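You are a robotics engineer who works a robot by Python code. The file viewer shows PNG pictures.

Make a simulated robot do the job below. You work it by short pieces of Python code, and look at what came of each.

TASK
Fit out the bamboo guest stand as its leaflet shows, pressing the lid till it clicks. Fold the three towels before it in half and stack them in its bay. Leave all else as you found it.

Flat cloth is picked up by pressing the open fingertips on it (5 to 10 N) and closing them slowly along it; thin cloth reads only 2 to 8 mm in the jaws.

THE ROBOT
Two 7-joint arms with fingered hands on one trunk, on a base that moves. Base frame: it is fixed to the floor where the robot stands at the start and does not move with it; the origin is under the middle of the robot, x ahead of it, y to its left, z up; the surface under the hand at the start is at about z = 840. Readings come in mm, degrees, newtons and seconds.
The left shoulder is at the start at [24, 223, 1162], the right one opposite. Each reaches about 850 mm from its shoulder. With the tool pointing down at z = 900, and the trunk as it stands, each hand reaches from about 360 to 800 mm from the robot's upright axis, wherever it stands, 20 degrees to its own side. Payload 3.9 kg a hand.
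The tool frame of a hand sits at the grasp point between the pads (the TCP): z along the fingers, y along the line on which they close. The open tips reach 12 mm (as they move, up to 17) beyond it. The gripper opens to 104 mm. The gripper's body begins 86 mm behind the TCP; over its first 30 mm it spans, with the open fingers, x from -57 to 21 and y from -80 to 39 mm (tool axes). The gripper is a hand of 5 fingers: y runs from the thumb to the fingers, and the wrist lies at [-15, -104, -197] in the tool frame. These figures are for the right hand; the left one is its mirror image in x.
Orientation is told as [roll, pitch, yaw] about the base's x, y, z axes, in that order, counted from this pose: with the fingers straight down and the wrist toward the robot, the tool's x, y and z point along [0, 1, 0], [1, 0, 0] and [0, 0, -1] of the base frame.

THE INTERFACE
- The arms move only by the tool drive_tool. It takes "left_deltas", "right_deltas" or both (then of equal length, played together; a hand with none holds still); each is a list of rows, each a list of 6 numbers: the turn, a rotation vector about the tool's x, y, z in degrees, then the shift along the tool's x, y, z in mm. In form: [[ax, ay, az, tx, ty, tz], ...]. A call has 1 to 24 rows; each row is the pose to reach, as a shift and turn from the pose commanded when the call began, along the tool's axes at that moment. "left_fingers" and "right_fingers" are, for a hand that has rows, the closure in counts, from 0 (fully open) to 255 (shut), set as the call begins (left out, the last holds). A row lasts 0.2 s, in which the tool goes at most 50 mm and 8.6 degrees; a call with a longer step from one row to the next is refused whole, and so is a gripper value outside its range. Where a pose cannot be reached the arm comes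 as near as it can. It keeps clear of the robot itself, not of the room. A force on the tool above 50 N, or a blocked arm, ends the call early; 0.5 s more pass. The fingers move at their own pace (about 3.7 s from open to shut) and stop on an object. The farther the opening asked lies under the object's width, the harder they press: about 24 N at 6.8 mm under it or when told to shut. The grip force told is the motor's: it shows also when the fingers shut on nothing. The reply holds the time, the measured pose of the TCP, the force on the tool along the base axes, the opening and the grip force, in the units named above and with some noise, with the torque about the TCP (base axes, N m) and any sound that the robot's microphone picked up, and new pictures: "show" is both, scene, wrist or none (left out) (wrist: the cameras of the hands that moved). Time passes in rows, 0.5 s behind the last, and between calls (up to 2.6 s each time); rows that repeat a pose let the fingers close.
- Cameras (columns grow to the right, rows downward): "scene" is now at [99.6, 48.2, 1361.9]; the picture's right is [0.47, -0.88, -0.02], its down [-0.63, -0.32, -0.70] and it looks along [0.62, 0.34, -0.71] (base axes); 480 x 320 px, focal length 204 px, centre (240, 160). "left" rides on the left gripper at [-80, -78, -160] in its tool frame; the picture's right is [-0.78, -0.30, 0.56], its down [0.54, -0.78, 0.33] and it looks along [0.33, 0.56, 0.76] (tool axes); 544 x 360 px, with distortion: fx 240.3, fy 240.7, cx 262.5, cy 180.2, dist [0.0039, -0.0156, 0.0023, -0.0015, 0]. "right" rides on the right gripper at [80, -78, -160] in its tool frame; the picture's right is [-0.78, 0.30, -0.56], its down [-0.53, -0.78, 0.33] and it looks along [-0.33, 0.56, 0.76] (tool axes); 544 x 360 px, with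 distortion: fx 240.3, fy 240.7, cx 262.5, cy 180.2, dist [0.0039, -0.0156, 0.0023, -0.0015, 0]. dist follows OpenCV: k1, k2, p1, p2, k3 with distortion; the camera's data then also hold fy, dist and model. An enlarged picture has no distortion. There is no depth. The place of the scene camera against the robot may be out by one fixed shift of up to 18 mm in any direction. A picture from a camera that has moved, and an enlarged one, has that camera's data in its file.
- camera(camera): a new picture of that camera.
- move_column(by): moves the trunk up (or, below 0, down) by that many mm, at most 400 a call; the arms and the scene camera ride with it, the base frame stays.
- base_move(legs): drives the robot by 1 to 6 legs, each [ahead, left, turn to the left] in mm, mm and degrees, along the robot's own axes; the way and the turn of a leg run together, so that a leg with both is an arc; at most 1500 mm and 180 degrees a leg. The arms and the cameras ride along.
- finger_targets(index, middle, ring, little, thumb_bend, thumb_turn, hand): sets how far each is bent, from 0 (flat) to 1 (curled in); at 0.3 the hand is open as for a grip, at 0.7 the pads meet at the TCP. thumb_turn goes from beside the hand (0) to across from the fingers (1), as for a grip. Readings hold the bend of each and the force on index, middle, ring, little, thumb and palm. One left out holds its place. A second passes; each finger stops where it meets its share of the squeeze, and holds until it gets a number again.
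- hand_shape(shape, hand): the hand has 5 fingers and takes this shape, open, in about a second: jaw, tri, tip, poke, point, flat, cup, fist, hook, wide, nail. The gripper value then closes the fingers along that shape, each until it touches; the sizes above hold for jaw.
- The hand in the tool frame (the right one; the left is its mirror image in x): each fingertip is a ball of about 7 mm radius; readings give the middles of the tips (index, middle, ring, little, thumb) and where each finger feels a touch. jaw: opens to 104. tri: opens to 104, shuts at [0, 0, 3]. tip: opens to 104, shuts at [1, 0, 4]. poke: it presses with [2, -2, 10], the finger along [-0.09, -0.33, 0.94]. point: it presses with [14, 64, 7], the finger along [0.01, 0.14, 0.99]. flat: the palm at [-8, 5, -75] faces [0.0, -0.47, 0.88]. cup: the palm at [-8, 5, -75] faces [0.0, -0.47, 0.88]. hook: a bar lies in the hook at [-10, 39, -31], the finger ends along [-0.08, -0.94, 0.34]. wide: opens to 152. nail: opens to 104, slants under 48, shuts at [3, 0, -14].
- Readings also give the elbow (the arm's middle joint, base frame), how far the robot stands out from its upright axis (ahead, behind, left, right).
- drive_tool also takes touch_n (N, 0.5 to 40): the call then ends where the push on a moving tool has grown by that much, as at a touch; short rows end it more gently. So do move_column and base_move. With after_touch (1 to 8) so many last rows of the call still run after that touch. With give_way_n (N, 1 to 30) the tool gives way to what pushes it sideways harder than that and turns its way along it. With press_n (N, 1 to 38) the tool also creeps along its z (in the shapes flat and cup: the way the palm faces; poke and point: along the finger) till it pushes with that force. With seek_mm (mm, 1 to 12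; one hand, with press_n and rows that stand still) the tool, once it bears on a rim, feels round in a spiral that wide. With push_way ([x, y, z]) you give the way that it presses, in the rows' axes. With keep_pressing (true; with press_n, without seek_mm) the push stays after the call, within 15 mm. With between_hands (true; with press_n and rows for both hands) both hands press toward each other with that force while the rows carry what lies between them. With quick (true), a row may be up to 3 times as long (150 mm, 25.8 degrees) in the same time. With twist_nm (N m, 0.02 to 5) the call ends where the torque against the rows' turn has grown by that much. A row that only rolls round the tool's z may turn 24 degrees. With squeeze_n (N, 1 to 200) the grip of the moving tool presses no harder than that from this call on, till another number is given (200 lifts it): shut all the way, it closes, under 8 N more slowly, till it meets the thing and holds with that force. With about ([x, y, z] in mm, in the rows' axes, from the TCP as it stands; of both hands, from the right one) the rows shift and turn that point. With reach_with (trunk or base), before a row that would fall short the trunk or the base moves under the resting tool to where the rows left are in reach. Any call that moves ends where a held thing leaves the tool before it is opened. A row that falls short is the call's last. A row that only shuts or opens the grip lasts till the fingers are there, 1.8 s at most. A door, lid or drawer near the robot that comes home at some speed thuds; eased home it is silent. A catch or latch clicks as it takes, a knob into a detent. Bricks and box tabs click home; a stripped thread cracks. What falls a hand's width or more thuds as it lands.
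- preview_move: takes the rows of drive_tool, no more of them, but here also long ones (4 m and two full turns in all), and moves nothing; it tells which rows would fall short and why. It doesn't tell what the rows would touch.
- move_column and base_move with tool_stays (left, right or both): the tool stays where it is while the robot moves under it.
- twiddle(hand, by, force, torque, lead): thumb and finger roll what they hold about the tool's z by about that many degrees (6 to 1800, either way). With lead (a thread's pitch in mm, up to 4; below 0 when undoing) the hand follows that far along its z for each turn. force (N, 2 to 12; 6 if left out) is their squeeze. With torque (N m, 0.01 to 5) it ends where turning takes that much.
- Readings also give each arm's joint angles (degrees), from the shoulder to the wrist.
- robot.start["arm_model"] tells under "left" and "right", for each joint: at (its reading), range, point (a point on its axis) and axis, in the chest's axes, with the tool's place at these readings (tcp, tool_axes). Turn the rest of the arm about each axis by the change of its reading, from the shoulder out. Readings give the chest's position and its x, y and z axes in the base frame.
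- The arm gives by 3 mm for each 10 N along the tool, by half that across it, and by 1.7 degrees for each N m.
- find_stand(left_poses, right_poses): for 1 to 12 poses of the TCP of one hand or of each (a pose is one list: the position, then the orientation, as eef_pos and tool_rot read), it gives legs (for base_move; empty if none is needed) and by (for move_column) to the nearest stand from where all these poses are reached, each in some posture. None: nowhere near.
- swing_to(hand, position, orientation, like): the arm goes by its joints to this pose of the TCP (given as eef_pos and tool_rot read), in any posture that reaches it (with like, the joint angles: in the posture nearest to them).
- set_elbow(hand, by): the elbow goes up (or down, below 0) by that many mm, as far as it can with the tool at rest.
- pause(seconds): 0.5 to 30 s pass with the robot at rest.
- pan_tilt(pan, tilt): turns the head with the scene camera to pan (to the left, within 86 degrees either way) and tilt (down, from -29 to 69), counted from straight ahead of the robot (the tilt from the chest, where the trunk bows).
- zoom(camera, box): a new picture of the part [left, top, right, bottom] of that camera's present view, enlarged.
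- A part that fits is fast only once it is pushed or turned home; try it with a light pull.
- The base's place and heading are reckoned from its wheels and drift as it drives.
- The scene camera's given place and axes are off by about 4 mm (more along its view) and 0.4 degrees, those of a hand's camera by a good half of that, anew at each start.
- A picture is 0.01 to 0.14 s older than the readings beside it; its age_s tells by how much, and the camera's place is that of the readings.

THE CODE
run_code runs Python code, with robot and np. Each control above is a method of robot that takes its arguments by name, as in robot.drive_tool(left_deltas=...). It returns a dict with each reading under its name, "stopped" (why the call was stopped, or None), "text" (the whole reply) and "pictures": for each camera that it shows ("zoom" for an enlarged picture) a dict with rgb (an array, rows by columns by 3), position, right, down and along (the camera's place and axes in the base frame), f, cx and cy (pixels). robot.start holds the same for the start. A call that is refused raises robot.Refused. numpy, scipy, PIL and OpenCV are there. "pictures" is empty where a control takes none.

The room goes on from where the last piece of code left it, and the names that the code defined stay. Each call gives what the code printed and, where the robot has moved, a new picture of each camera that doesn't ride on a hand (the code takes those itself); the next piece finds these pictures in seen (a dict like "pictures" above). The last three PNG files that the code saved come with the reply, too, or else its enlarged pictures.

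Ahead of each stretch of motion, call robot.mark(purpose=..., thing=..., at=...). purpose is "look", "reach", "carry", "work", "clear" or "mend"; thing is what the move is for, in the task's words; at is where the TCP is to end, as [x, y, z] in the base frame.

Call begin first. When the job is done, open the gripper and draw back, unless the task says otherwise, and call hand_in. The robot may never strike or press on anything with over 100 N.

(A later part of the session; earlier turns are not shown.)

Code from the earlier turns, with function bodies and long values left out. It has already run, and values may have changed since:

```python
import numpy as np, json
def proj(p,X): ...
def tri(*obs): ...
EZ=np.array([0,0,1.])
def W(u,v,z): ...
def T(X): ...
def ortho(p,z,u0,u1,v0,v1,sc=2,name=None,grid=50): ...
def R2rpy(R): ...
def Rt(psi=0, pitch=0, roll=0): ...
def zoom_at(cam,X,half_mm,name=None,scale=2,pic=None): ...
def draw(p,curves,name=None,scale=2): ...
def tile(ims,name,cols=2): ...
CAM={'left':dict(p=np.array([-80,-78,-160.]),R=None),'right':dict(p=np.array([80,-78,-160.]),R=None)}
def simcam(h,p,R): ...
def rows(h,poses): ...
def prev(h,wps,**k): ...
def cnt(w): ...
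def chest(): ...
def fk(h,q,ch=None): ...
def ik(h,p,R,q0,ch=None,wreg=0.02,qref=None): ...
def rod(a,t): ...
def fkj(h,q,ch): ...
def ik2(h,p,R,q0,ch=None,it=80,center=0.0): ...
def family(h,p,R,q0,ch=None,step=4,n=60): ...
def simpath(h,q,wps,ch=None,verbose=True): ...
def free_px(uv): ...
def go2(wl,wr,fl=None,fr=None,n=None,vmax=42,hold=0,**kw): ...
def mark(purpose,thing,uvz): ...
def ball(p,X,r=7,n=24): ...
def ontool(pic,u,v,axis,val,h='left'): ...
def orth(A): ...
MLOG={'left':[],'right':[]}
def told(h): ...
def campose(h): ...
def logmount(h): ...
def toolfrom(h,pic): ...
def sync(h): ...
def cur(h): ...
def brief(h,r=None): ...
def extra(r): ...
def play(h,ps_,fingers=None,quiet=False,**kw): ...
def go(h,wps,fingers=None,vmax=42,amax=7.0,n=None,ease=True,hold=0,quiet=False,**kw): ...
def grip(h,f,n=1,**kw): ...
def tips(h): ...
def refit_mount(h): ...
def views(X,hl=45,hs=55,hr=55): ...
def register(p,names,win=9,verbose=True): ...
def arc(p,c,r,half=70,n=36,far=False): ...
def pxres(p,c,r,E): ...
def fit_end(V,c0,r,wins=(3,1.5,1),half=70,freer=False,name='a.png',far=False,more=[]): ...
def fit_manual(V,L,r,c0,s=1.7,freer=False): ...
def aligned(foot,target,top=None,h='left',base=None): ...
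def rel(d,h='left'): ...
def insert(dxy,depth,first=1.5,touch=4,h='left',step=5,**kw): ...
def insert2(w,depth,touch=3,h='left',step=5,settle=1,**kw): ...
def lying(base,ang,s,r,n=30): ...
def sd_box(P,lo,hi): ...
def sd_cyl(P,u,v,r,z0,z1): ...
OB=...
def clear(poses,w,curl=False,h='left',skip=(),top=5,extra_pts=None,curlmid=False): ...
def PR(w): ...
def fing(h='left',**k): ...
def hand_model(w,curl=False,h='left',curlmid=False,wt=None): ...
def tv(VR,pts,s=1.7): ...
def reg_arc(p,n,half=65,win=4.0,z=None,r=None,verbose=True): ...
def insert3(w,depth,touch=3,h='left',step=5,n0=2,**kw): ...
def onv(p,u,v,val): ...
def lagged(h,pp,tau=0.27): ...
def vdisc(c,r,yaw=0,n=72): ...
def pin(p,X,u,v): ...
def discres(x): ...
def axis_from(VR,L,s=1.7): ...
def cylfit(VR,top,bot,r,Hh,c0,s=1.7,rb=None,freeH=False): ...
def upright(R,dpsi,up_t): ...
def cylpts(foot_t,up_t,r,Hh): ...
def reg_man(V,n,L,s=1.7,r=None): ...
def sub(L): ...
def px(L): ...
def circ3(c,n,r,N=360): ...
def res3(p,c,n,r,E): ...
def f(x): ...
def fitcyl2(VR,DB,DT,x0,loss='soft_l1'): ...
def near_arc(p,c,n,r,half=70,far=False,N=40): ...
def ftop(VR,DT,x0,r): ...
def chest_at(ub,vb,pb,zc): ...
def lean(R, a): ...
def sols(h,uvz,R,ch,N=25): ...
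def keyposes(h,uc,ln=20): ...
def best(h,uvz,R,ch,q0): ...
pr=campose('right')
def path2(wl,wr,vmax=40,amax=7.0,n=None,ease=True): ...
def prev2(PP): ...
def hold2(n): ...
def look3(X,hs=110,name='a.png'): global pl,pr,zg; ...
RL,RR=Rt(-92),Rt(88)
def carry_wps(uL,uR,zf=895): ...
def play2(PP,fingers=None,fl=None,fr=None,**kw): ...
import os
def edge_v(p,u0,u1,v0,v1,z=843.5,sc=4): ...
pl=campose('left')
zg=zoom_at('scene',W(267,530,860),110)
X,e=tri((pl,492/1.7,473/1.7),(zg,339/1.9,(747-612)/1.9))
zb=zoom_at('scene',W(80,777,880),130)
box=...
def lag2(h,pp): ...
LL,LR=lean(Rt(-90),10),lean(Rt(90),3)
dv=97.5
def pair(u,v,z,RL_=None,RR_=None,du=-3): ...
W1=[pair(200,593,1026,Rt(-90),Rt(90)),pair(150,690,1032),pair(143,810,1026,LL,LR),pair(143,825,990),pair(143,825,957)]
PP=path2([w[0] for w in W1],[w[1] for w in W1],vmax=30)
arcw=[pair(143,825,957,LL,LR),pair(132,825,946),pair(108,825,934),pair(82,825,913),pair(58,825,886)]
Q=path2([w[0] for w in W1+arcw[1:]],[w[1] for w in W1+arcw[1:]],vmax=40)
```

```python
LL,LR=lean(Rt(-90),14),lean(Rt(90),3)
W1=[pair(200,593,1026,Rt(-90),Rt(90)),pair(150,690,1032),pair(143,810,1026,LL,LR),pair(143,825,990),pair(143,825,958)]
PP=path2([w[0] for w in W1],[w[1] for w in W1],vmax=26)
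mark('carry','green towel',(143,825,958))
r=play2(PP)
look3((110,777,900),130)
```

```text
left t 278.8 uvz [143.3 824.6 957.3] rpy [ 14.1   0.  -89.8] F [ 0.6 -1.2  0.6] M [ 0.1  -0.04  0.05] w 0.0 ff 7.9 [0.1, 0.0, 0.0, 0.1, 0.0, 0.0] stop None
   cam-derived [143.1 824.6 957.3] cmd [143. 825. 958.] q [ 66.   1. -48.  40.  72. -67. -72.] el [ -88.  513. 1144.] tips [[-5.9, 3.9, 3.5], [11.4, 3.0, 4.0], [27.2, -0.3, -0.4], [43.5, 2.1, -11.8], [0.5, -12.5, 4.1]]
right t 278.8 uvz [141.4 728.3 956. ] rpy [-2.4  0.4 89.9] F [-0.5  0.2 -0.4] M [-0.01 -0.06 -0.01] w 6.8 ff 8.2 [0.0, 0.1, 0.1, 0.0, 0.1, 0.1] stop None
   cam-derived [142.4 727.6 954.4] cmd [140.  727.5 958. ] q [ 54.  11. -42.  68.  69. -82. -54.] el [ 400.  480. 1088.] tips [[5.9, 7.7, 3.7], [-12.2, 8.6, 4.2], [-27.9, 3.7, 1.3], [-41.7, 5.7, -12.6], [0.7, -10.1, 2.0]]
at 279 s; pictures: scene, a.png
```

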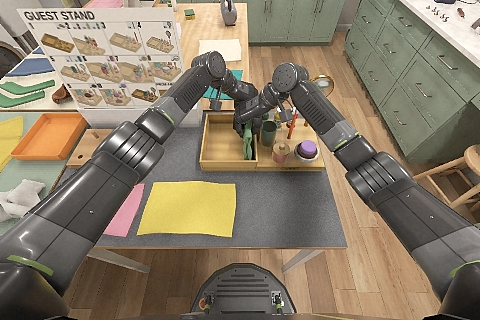

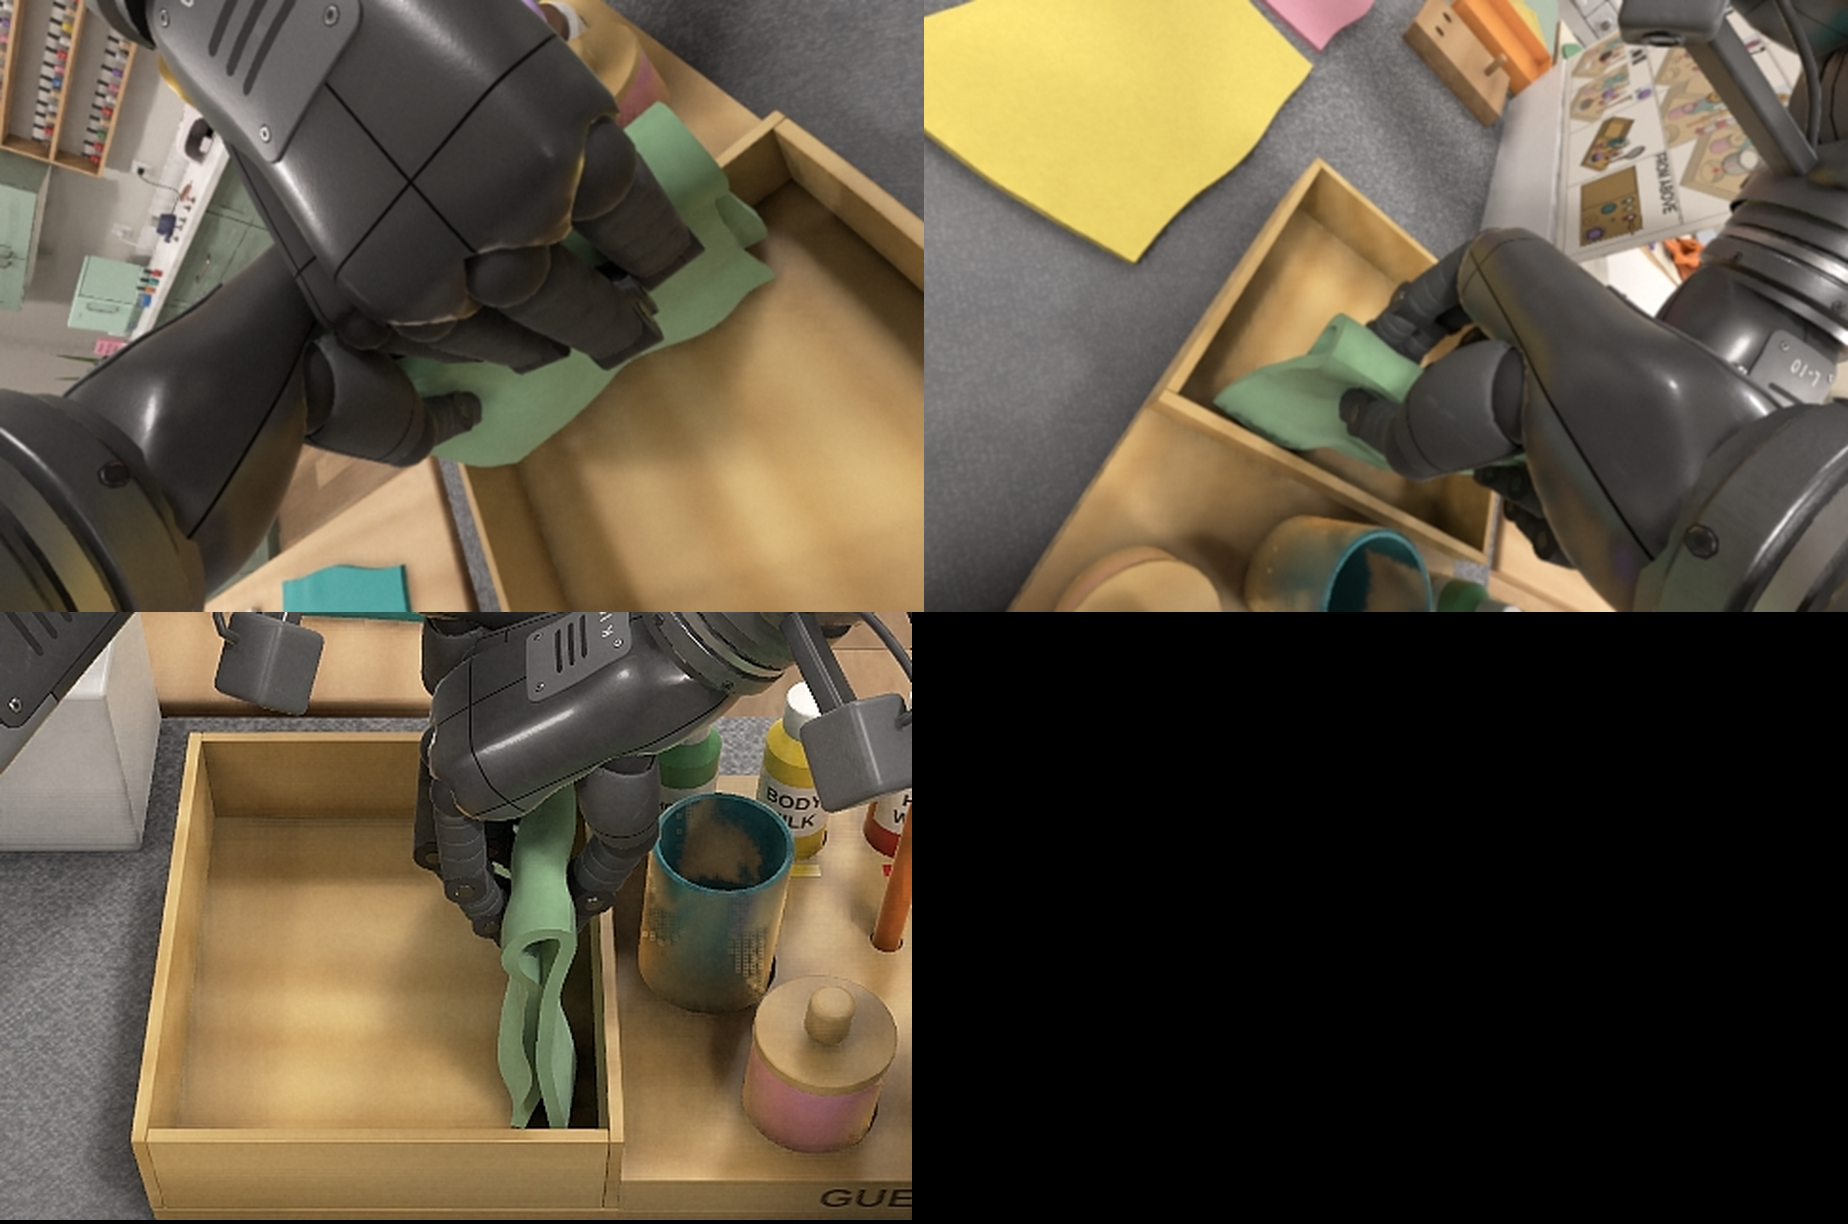

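```python
arcw=[pair(142,825,948,LL,LR),pair(121,825,940),pair(98,825,927),pair(76,825,907),pair(60,825,886)]
PP=path2([w[0] for w in arcw],[w[1] for w in arcw],vmax=13); print(len(PP['left']))
mark('carry','green towel',(60,825,886))
r=play2(PP)
look3((90,777,880),130)
```

```text
10
left t 282.0 uvz [ 60.3 824.5 885. ] rpy [ 14.1   0.  -89.8] F [ 0.5 -1.   0.4] M [ 0.08 -0.05  0.04] w 0.0 ff 8.2 [0.0, 0.0, 0.0, 0.0, 0.1, 0.0] stop None
   cam-derived [ 60.2 824.5 884.9] cmd [ 60. 825. 886.] q [ 60.   7. -44.  37.  74. -66. -85.] el [-124.  498. 1113.] tips [[-5.9, 3.9, 3.5], [11.4, 3.0, 4.0], [27.2, -0.3, -0.4], [43.5, 2.1, -11.8], [0.5, -12.5, 4.1]]
right t 282.0 uvz [ 57.9 728.5 883.7] rpy [-2.8  0.4 89.9] F [-0.3  0.2 -0.4] M [-0.01 -0.03  0.01] w 6.8 ff 7.9 [0.1, 0.0, 0.1, 0.0, 0.0, 0.0] stop None
   cam-derived [ 58.7 727.8 882. ] cmd [ 57.  727.5 886. ] q [ 53.  -1. -46.  52.  64. -71. -59.] el [ 329.  478. 1080.] tips [[5.9, 7.7, 3.7], [-12.2, 8.6, 4.2], [-27.9, 3.7, 1.3], [-41.7, 5.7, -12.6], [0.7, -10.1, 2.0]]
at 282 s; pictures: scene, a.png
```

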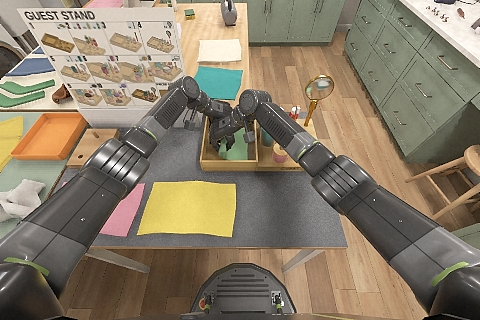

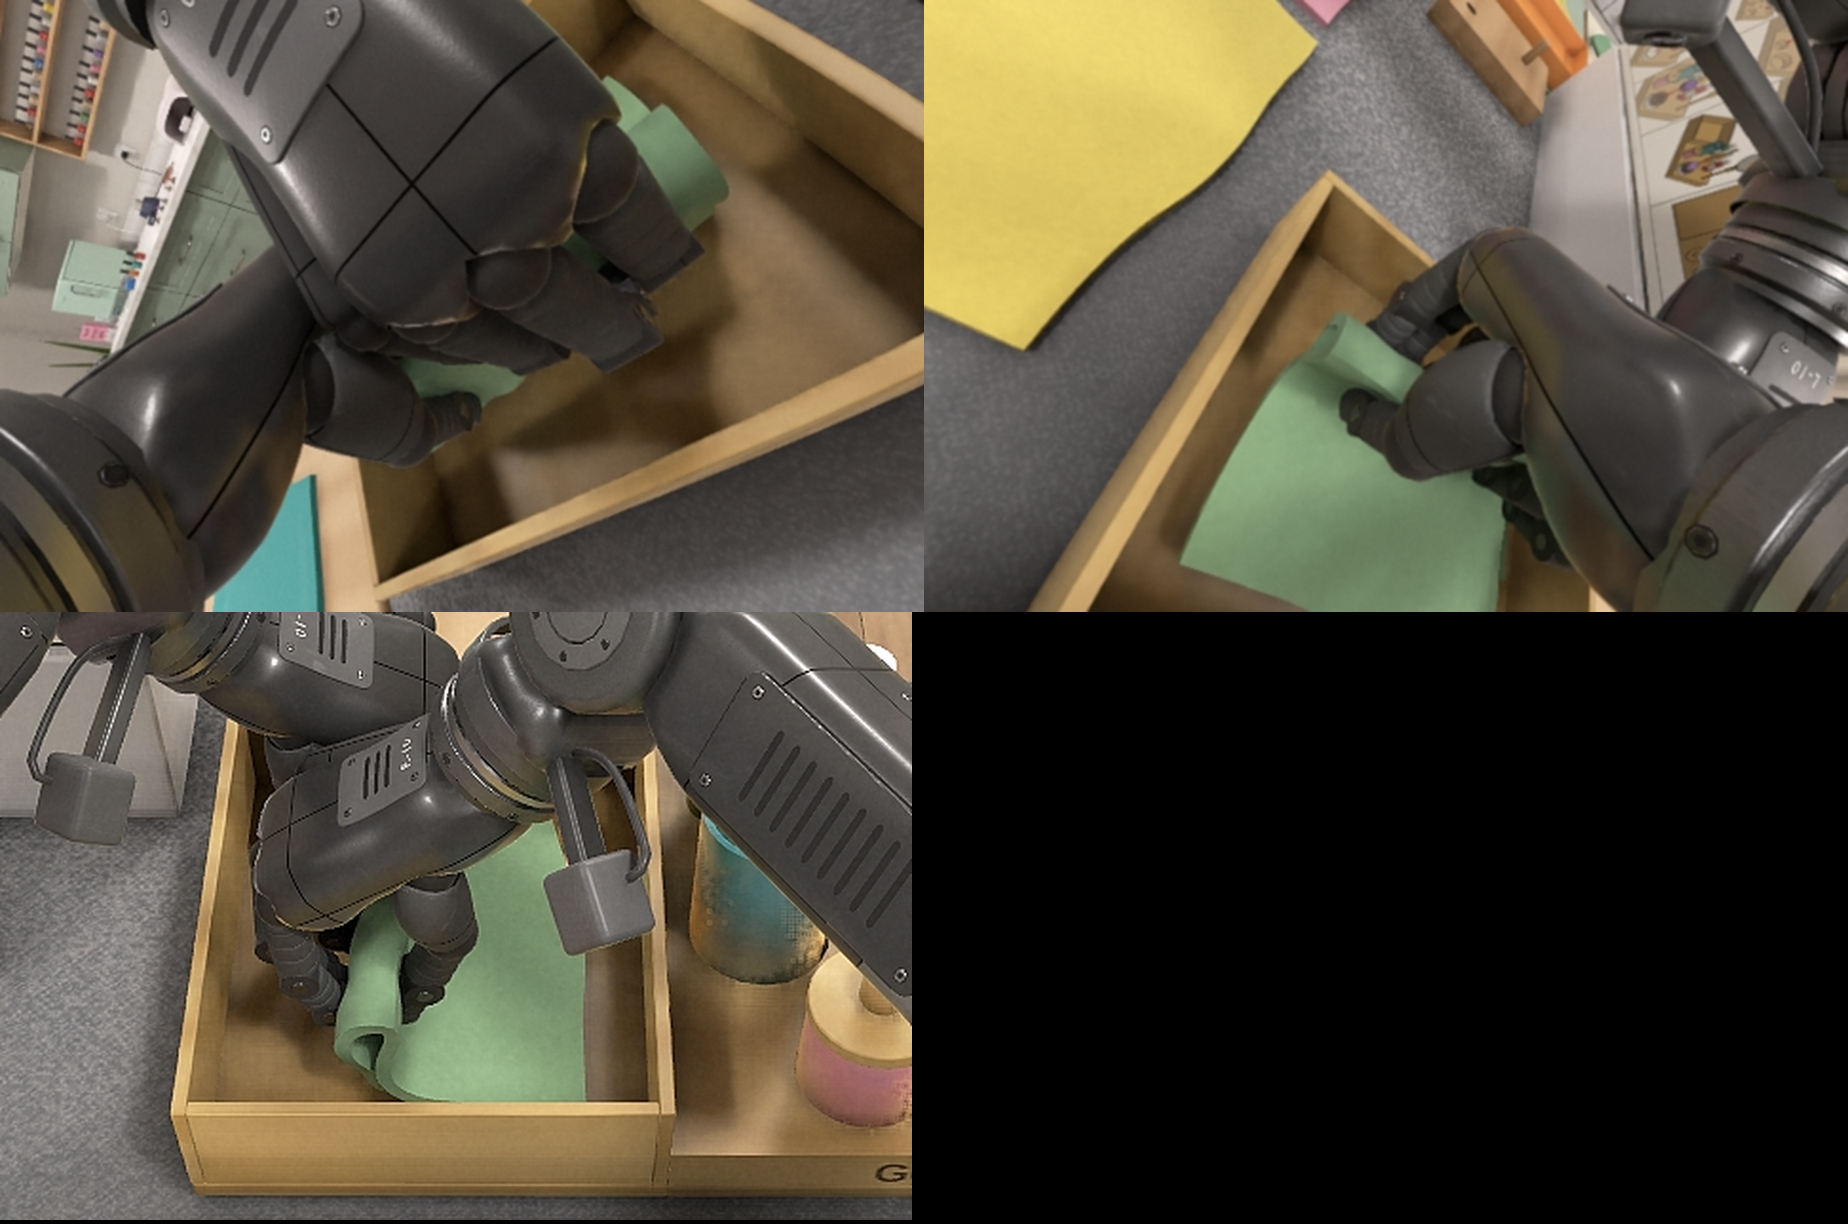

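```python
mark('clear','green towel',(60,825,892))
PP={h:[cur(h)]*5+[(cur(h)[0]+EZ*d,cur(h)[1]) for d in (1,2,4,6)] for h in ('left','right')}
r=play2(PP,fingers=cnt(62))
look3((90,777,880),130)
```

```text
left t 285.2 uvz [ 59.8 824.3 891.1] rpy [ 14.1   0.  -89.8] F [ 0.4 -0.5  0.5] M [ 0.1  -0.03  0.03] w 60.3 ff 0.1 [0.0, 0.1, 0.1, 0.0, 0.1, 0.0] stop None
   cam-derived [ 59.7 824.2 891.1] cmd [ 60. 825. 892.] q [ 60.   8. -44.  38.  74. -66. -84.] el [-128.  497. 1114.] tips [[-5.8, 37.5, 3.1], [10.9, 38.4, 4.2], [27.2, 37.9, 0.9], [42.9, 41.2, -11.8], [-0.1, -38.7, 2.4]]
right t 285.2 uvz [ 57.3 728.4 889.1] rpy [-2.8  0.4 89.9] F [-0.1 -0.2 -0.3] M [ 0.02 -0.02 -0.01] w 61.6 ff 0.1 [0.1, 0.0, 0.1, 0.0, 0.0, 0.0] stop None
   cam-derived [ 58.  727.6 887.4] cmd [ 57.  727.5 892. ] q [ 53.  -1. -46.  53.  64. -72. -58.] el [ 330.  479. 1081.] tips [[5.9, 39.2, 3.6], [-11.2, 38.0, 4.7], [-27.5, 38.2, 0.5], [-43.6, 41.0, -11.5], [-0.3, -38.5, 3.4]]
at 285 s; pictures: scene, a.png
```

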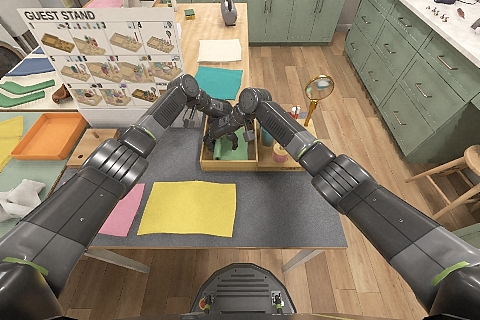

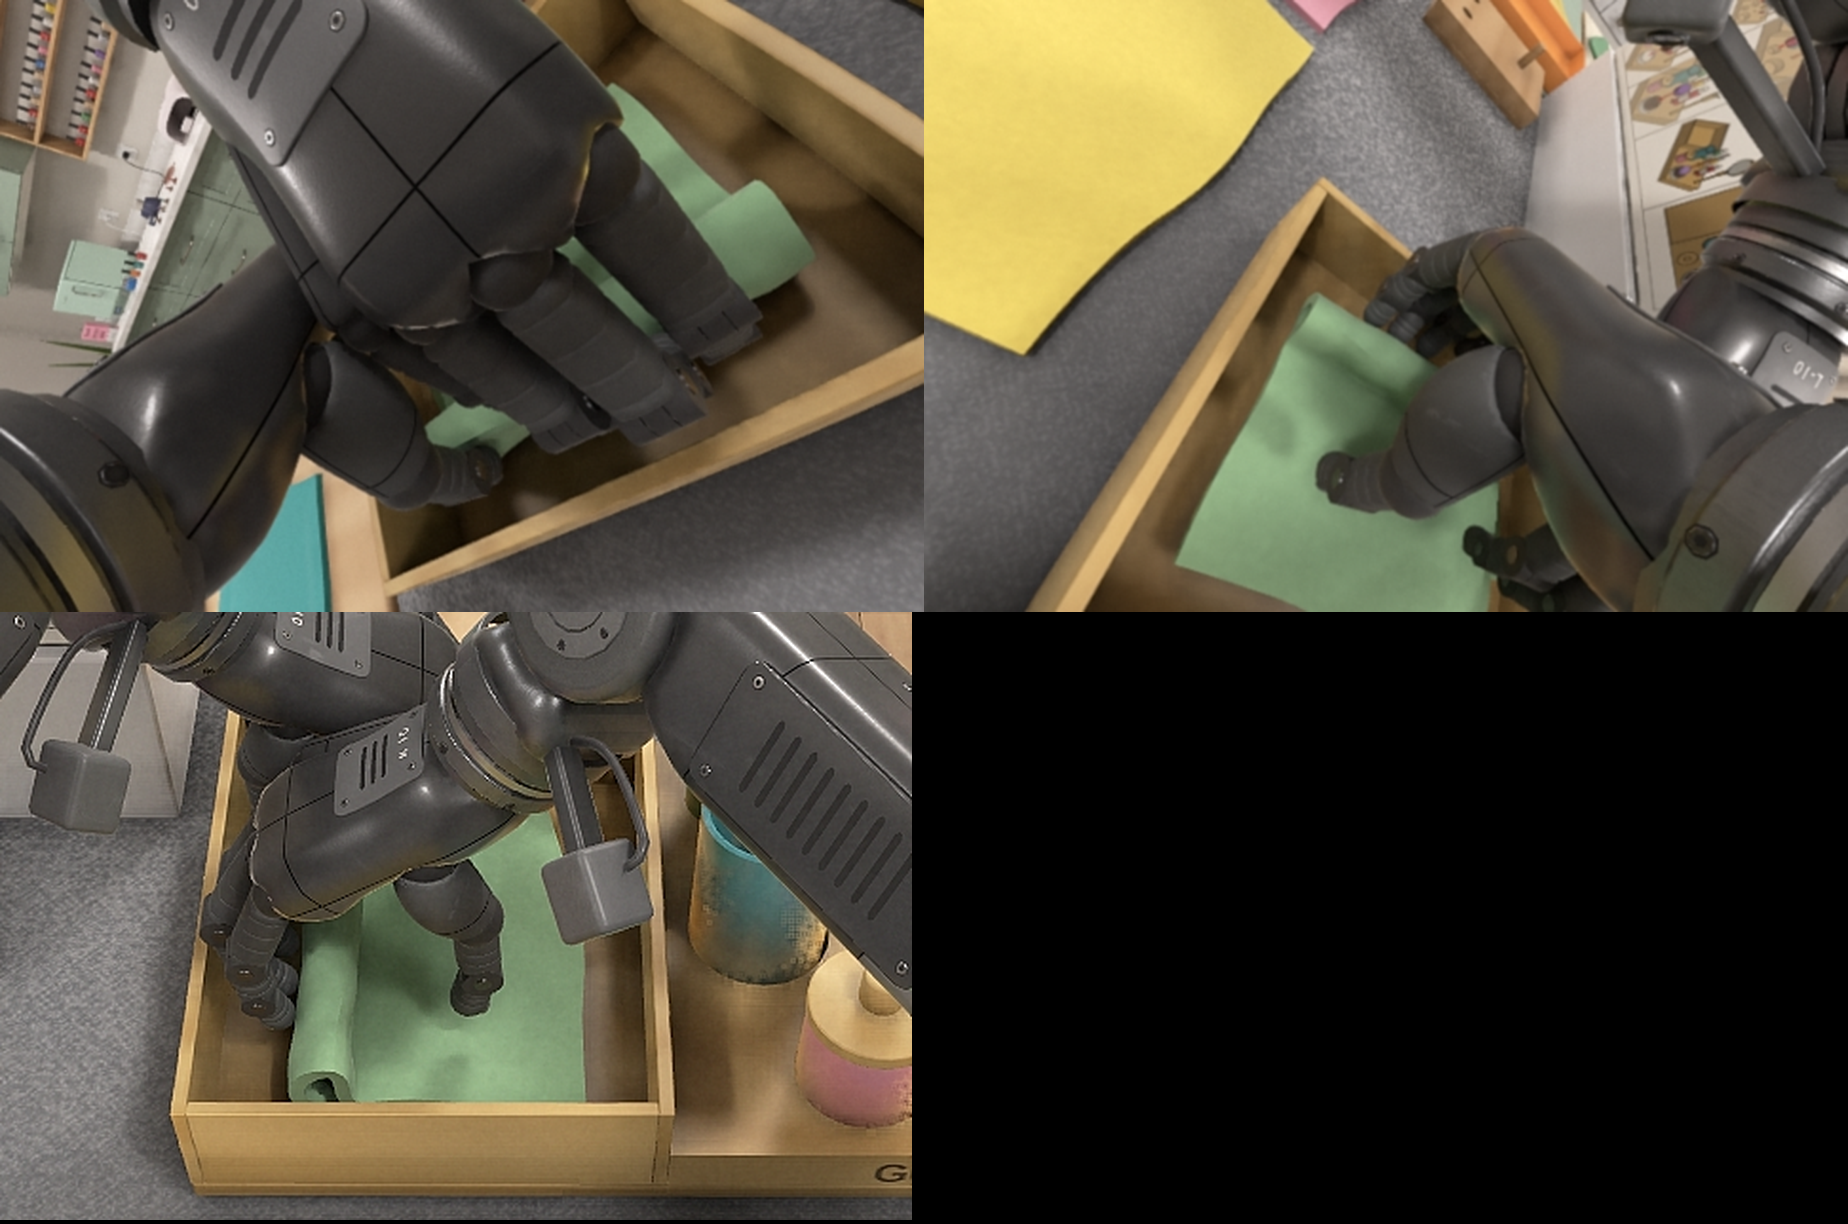

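```python
zy=zoom_at('scene',W(-40,532,843),130)
ortho(zy,843.5,-215,125,420,650,3,'b.png',grid=25)
```

```text
at 285 s; pictures: b.png
```

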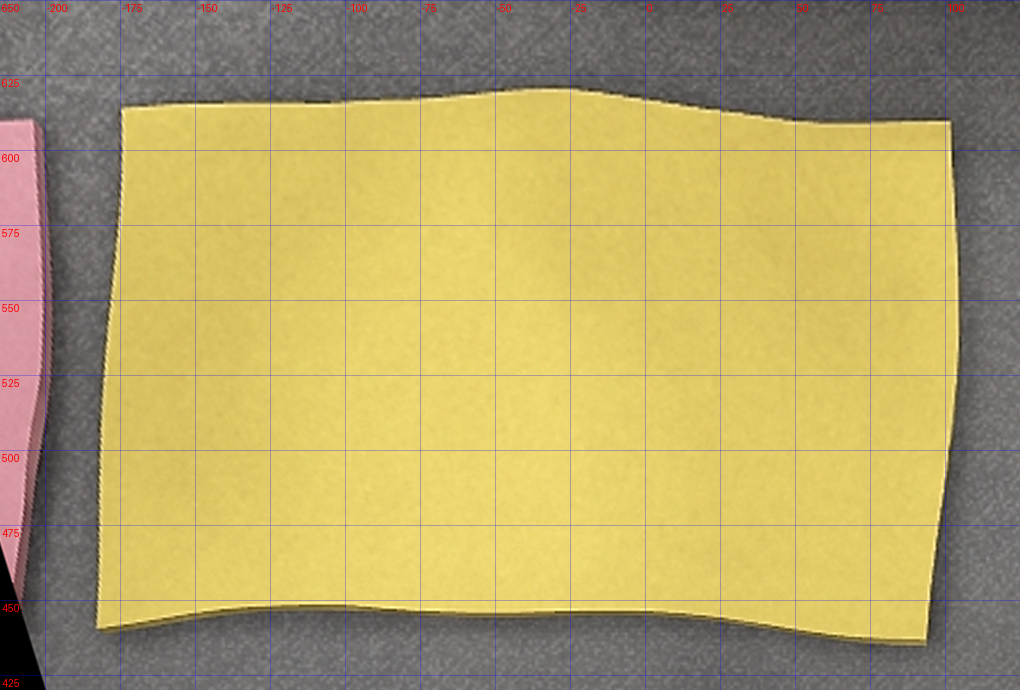

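```python
OB['leaflet2']=('b',(-480,882,1000),(-46,930,1060)); OB['leaflet3']=('b',(-480,892,1060),(-46,930,1290))
pL=T(cur('left')[0]); pR=T(cur('right')[0])
wl=[((59,824,915),None),((58,815,955),None),((30,720,972),lean(Rt(-91),5)),((-25,610,950),RL),((-35.5,585,905),RL)]
wr=[((56,727,915),None),((55,716,955),None),((25,617,972),Rt(89)),((-32,503,950),RR),((-42.5,478,905),RR)]
PP=path2(wl,wr,vmax=30); print(len(PP['left']))
for h in PP: clear(lagged(h,PP[h]),62,h=h,top=4)
prev2(PP)
mark('reach','yellow towel',(-35.5,585,905))
r=play2(PP)
zb=zoom_at('scene',W(80,777,870),125); zy=zoom_at('scene',W(-40,532,843),130)
tile([draw(p,[],scale=1.7) for p in (campose('left'),campose('right'))]+[draw(p,[],scale=1.9) for p in (zb,zy)],'a.png')
```

```text
13
clearance [((12.8, 'thumb', 0), 'wallL'), ((17.5, 'little', 0), 'wallB'), ((30.8, 'little', 73), 'wallF'), ((32.0, 'wrist', 0), 'leaflet2')]
clearance [((11.5, 'middle', 0), 'wallL'), ((34.5, 'index', 0), 'floor'), ((40.5, 'index', 0), 'table'), ((43.1, 'index', 0), 'wallF')]
13 every row is in reach
left t 289.0 uvz [-35.8 584.5 904.2] rpy [ -0.2  -0.3 -92.2] F [0.8 0.  0.2] M [ 0.1   0.05 -0.01] w 60.3 ff 0.1 [0.0, 0.0, 0.0, 0.0, 0.1, 0.1] stop None
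   cam-derived [-35.9 584.5 904.2] cmd [-35.5 585.  905. ] q [ 34.  44. -42. 102.  84. -77. -55.] el [-312.  357. 1069.] tips [[-5.8, 37.5, 3.1], [10.9, 38.4, 4.2], [27.2, 37.9, 0.9], [42.9, 41.2, -11.8], [-0.1, -38.7, 2.4]]
right t 289.0 uvz [-42.1 479.1 902.9] rpy [ 0.2  0.2 87.6] F [-0.2  0.  -0.4] M [ 0.    0.01 -0.01] w 61.6 ff 0.1 [0.0, 0.1, 0.0, 0.0, 0.1, 0.0] stop None
   cam-derived [-41.4 478.4 901.2] cmd [-42.5 478.  905. ] q [ 34.   0. -64. 101.  42. -77. -13.] el [334. 399. 999.] tips [[5.9, 39.2, 3.6], [-11.2, 38.0, 4.7], [-27.5, 38.2, 0.5], [-43.6, 41.0, -11.5], [-0.3, -38.5, 3.4]]
at 289 s; pictures: scene, a.png
```

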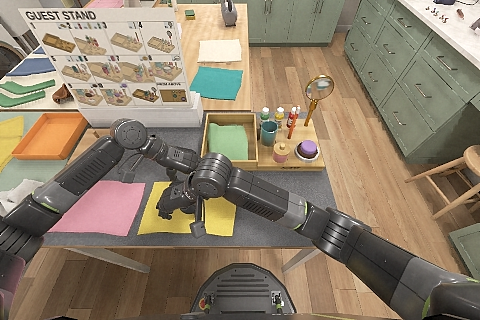

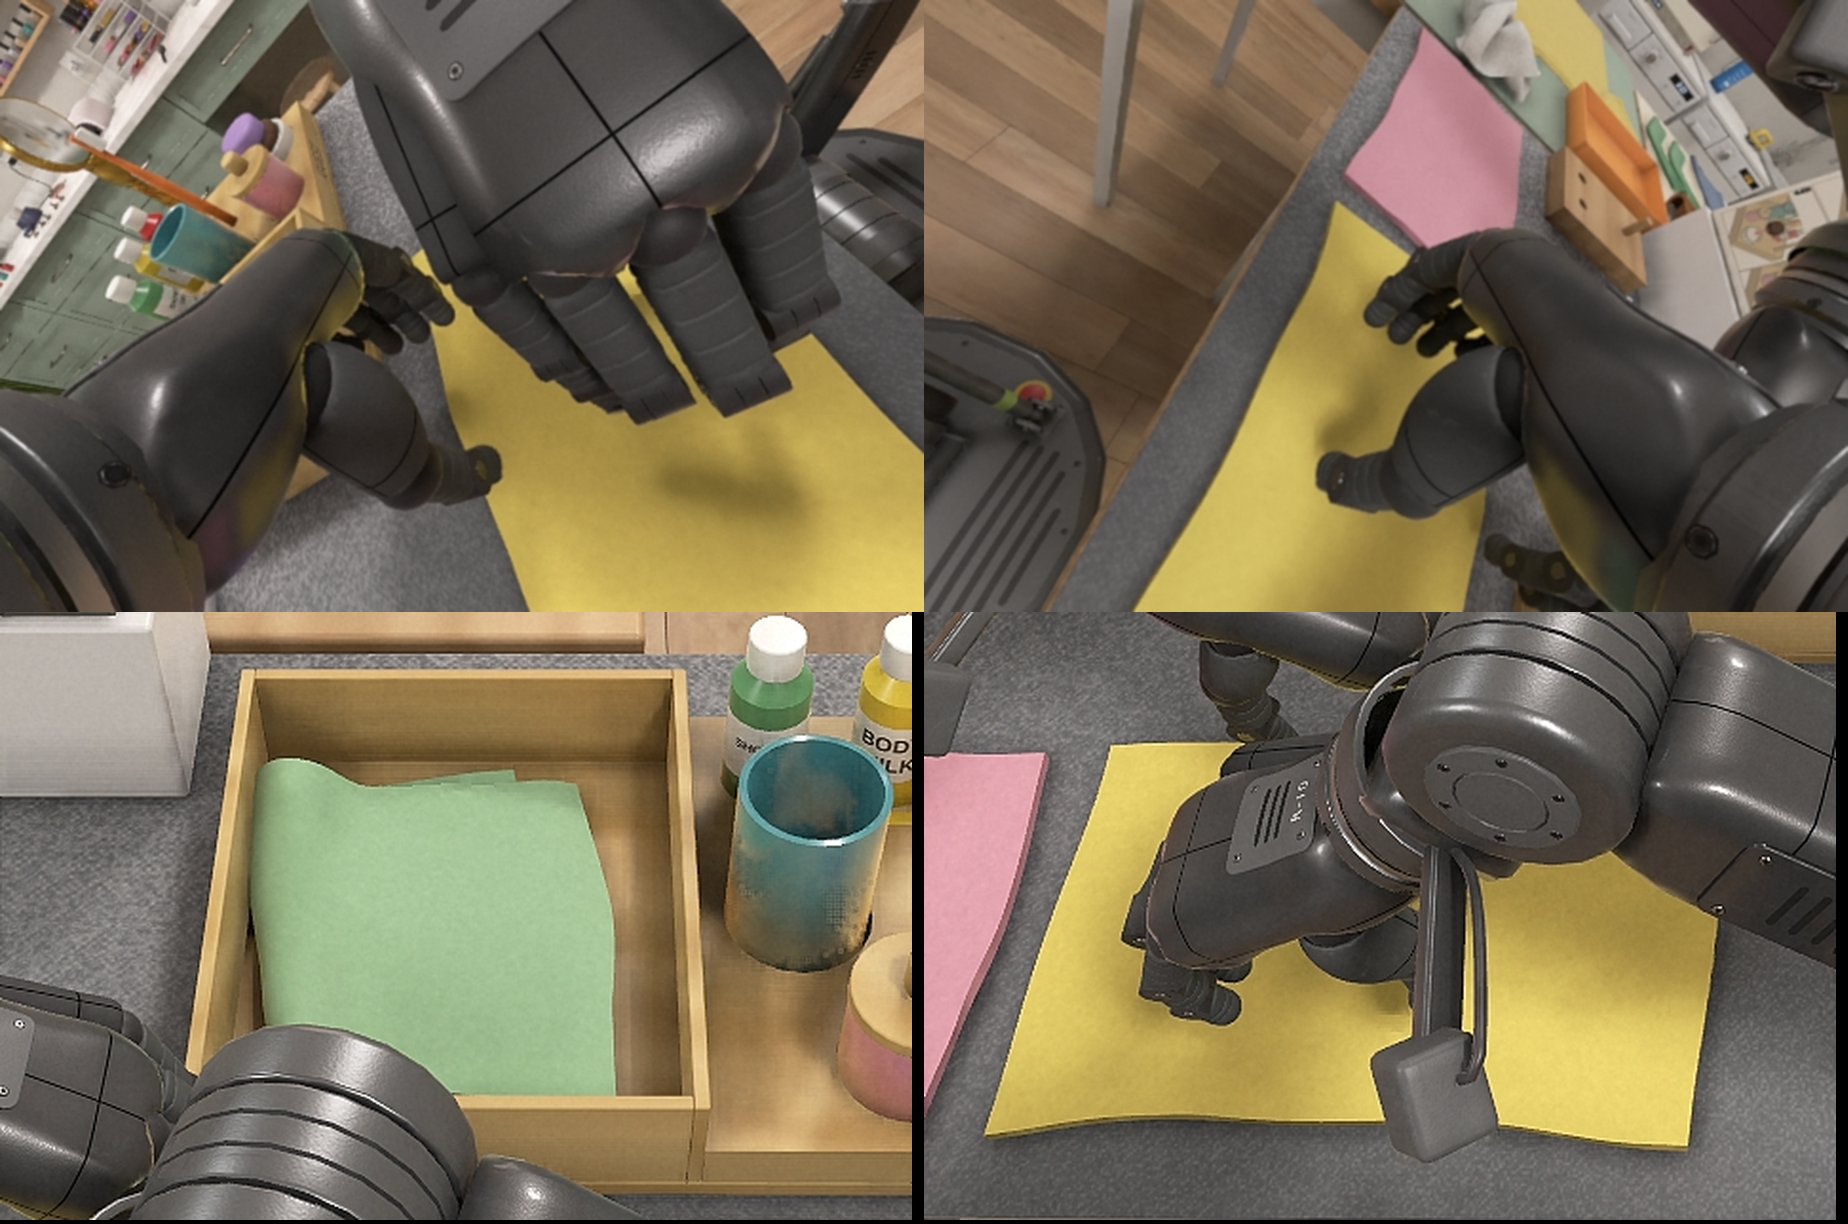

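```python
a=zoom_at('scene',W(105,860,850),40,'a.png',2); b=zoom_at('scene',W(20,850,860),45,'b.png',2)
ortho(zb,851,-30,190,650,920,3.5,'c.png',grid=25)
```

```text
at 289 s; pictures: a.png, b.png, c.png
```

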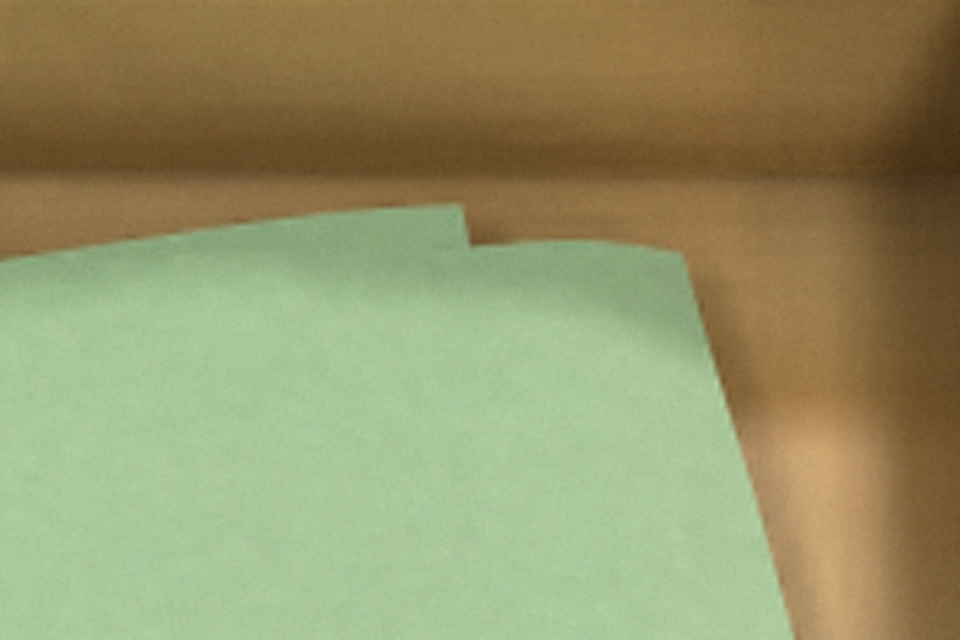

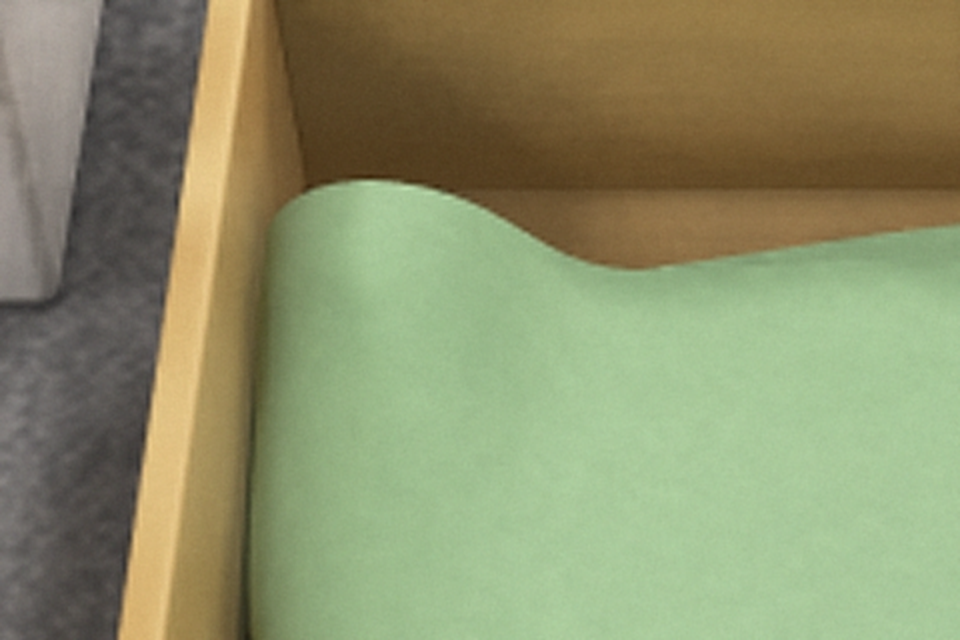

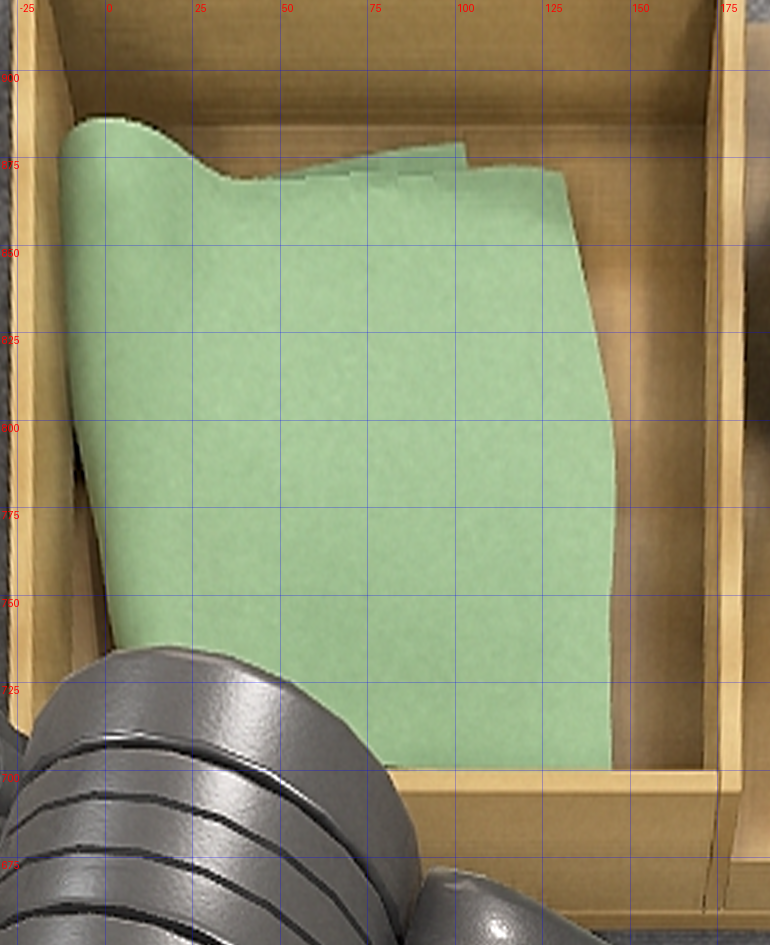

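```python
M=MLOG['right'][-14:]; print(len(M),np.std([m[0] for m in M],0),np.mean([m[0] for m in M],0),CAM['right']['p'])
CAM['right']['p']=np.mean([m[0] for m in M],0); CAM['right']['R']=orth(np.mean([m[1] for m in M],0))
sync('right'); print(T(cur('right')[0]))
mark('reach','yellow towel',(-35.5,585,855))
PP=path2([((-35.5,585,860),RL)],[((-42.5,478,860),RR)],n=7)
r=play2(PP,fingers=cnt(100))
mark('work','yellow towel',(-35.5,585,854))
r=play2(hold2(5),press_n=7)
look3((-40,532,850),125)
```

```text
14 [0.1 0.1 0.4] [  80.8  -78.5 -158.4] [  80.  -78. -160.]
[-42.2 479.2 902.9]
left t 290.8 uvz [-35.3 583.9 859.1] rpy [ -0.2  -0.4 -92.2] F [ 0.3 -0.1  0.2] M [0.06 0.01 0.01] w 94.8 ff 0.0 [0.0, 0.1, 0.0, 0.0, 0.0, 0.1] stop None
   cam-derived [-35.3 584.  859.1] cmd [-35.5 585.  860. ] q [ 30.  42. -43.  97.  82. -73. -60.] el [-304.  349. 1055.] tips [[-5.5, 57.3, 3.4], [12.2, 57.1, 4.5], [27.8, 58.4, 0.5], [42.8, 53.8, -17.6], [-0.6, -57.4, 2.6]]
right t 290.8 uvz [-41.9 478.  859.9] rpy [ 0.3  0.3 88.2] F [-0.3 -0.3 -0.5] M [ 0.03 -0.03 -0.02] w 97.9 ff 0.0 [0.0, 0.0, 0.0, 0.1, 0.1, 0.0] stop None
   cam-derived [-41.8 478.1 860.1] cmd [-42.5 478.  860. ] q [ 31.   1. -66.  96.  41. -71. -17.] el [340. 387. 990.] tips [[5.5, 56.2, 3.1], [-11.0, 56.8, 4.2], [-28.3, 57.9, 0.1], [-42.6, 54.3, -16.8], [0.6, -57.6, 2.3]]
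left t 292.6 uvz [-35.2 584.6 853.4] rpy [  0.2  -0.8 -92. ] F [-1.8  0.4  6.5] M [-0.1  -0.13  0.09] w 94.6 ff 0.1 [0.0, 0.1, 0.1, 0.1, 0.0, 0.0] stop None
   cam-derived [-35.2 584.6 853.3] cmd [-35.2 584.6 853.3] q [ 30.  42. -43.  96.  82. -72. -62.] el [-303.  347. 1053.] tips [[-5.5, 57.3, 3.4], [10.9, 56.8, 4.0], [27.8, 58.4, 0.5], [42.9, 55.5, -17.9], [-0.6, -57.4, 2.6]]
right t 292.6 uvz [-42.8 477.8 853.8] rpy [-0.1 -0.5 88. ] F [1.3 0.7 7.2] M [ 0.33  0.04 -0.07] w 99.0 ff 0.0 [0.0, 0.0, 0.1, 0.1, 0.0, 0.0] stop None
   cam-derived [-42.8 477.9 853.9] cmd [-42.8 477.9 853.9] q [ 31.   2. -66.  95.  40. -69. -18.] el [343. 383. 988.] tips [[5.5, 56.2, 3.1], [-11.1, 56.1, 4.1], [-28.3, 57.9, 0.1], [-42.6, 54.3, -16.8], [0.6, -57.6, 2.3]]
  > left_mean force: [-0.14, 0.79, 4.35]
  > right_mean force: [0.39, -0.98, 4.12]
at 293 s; pictures: scene, a.png
```

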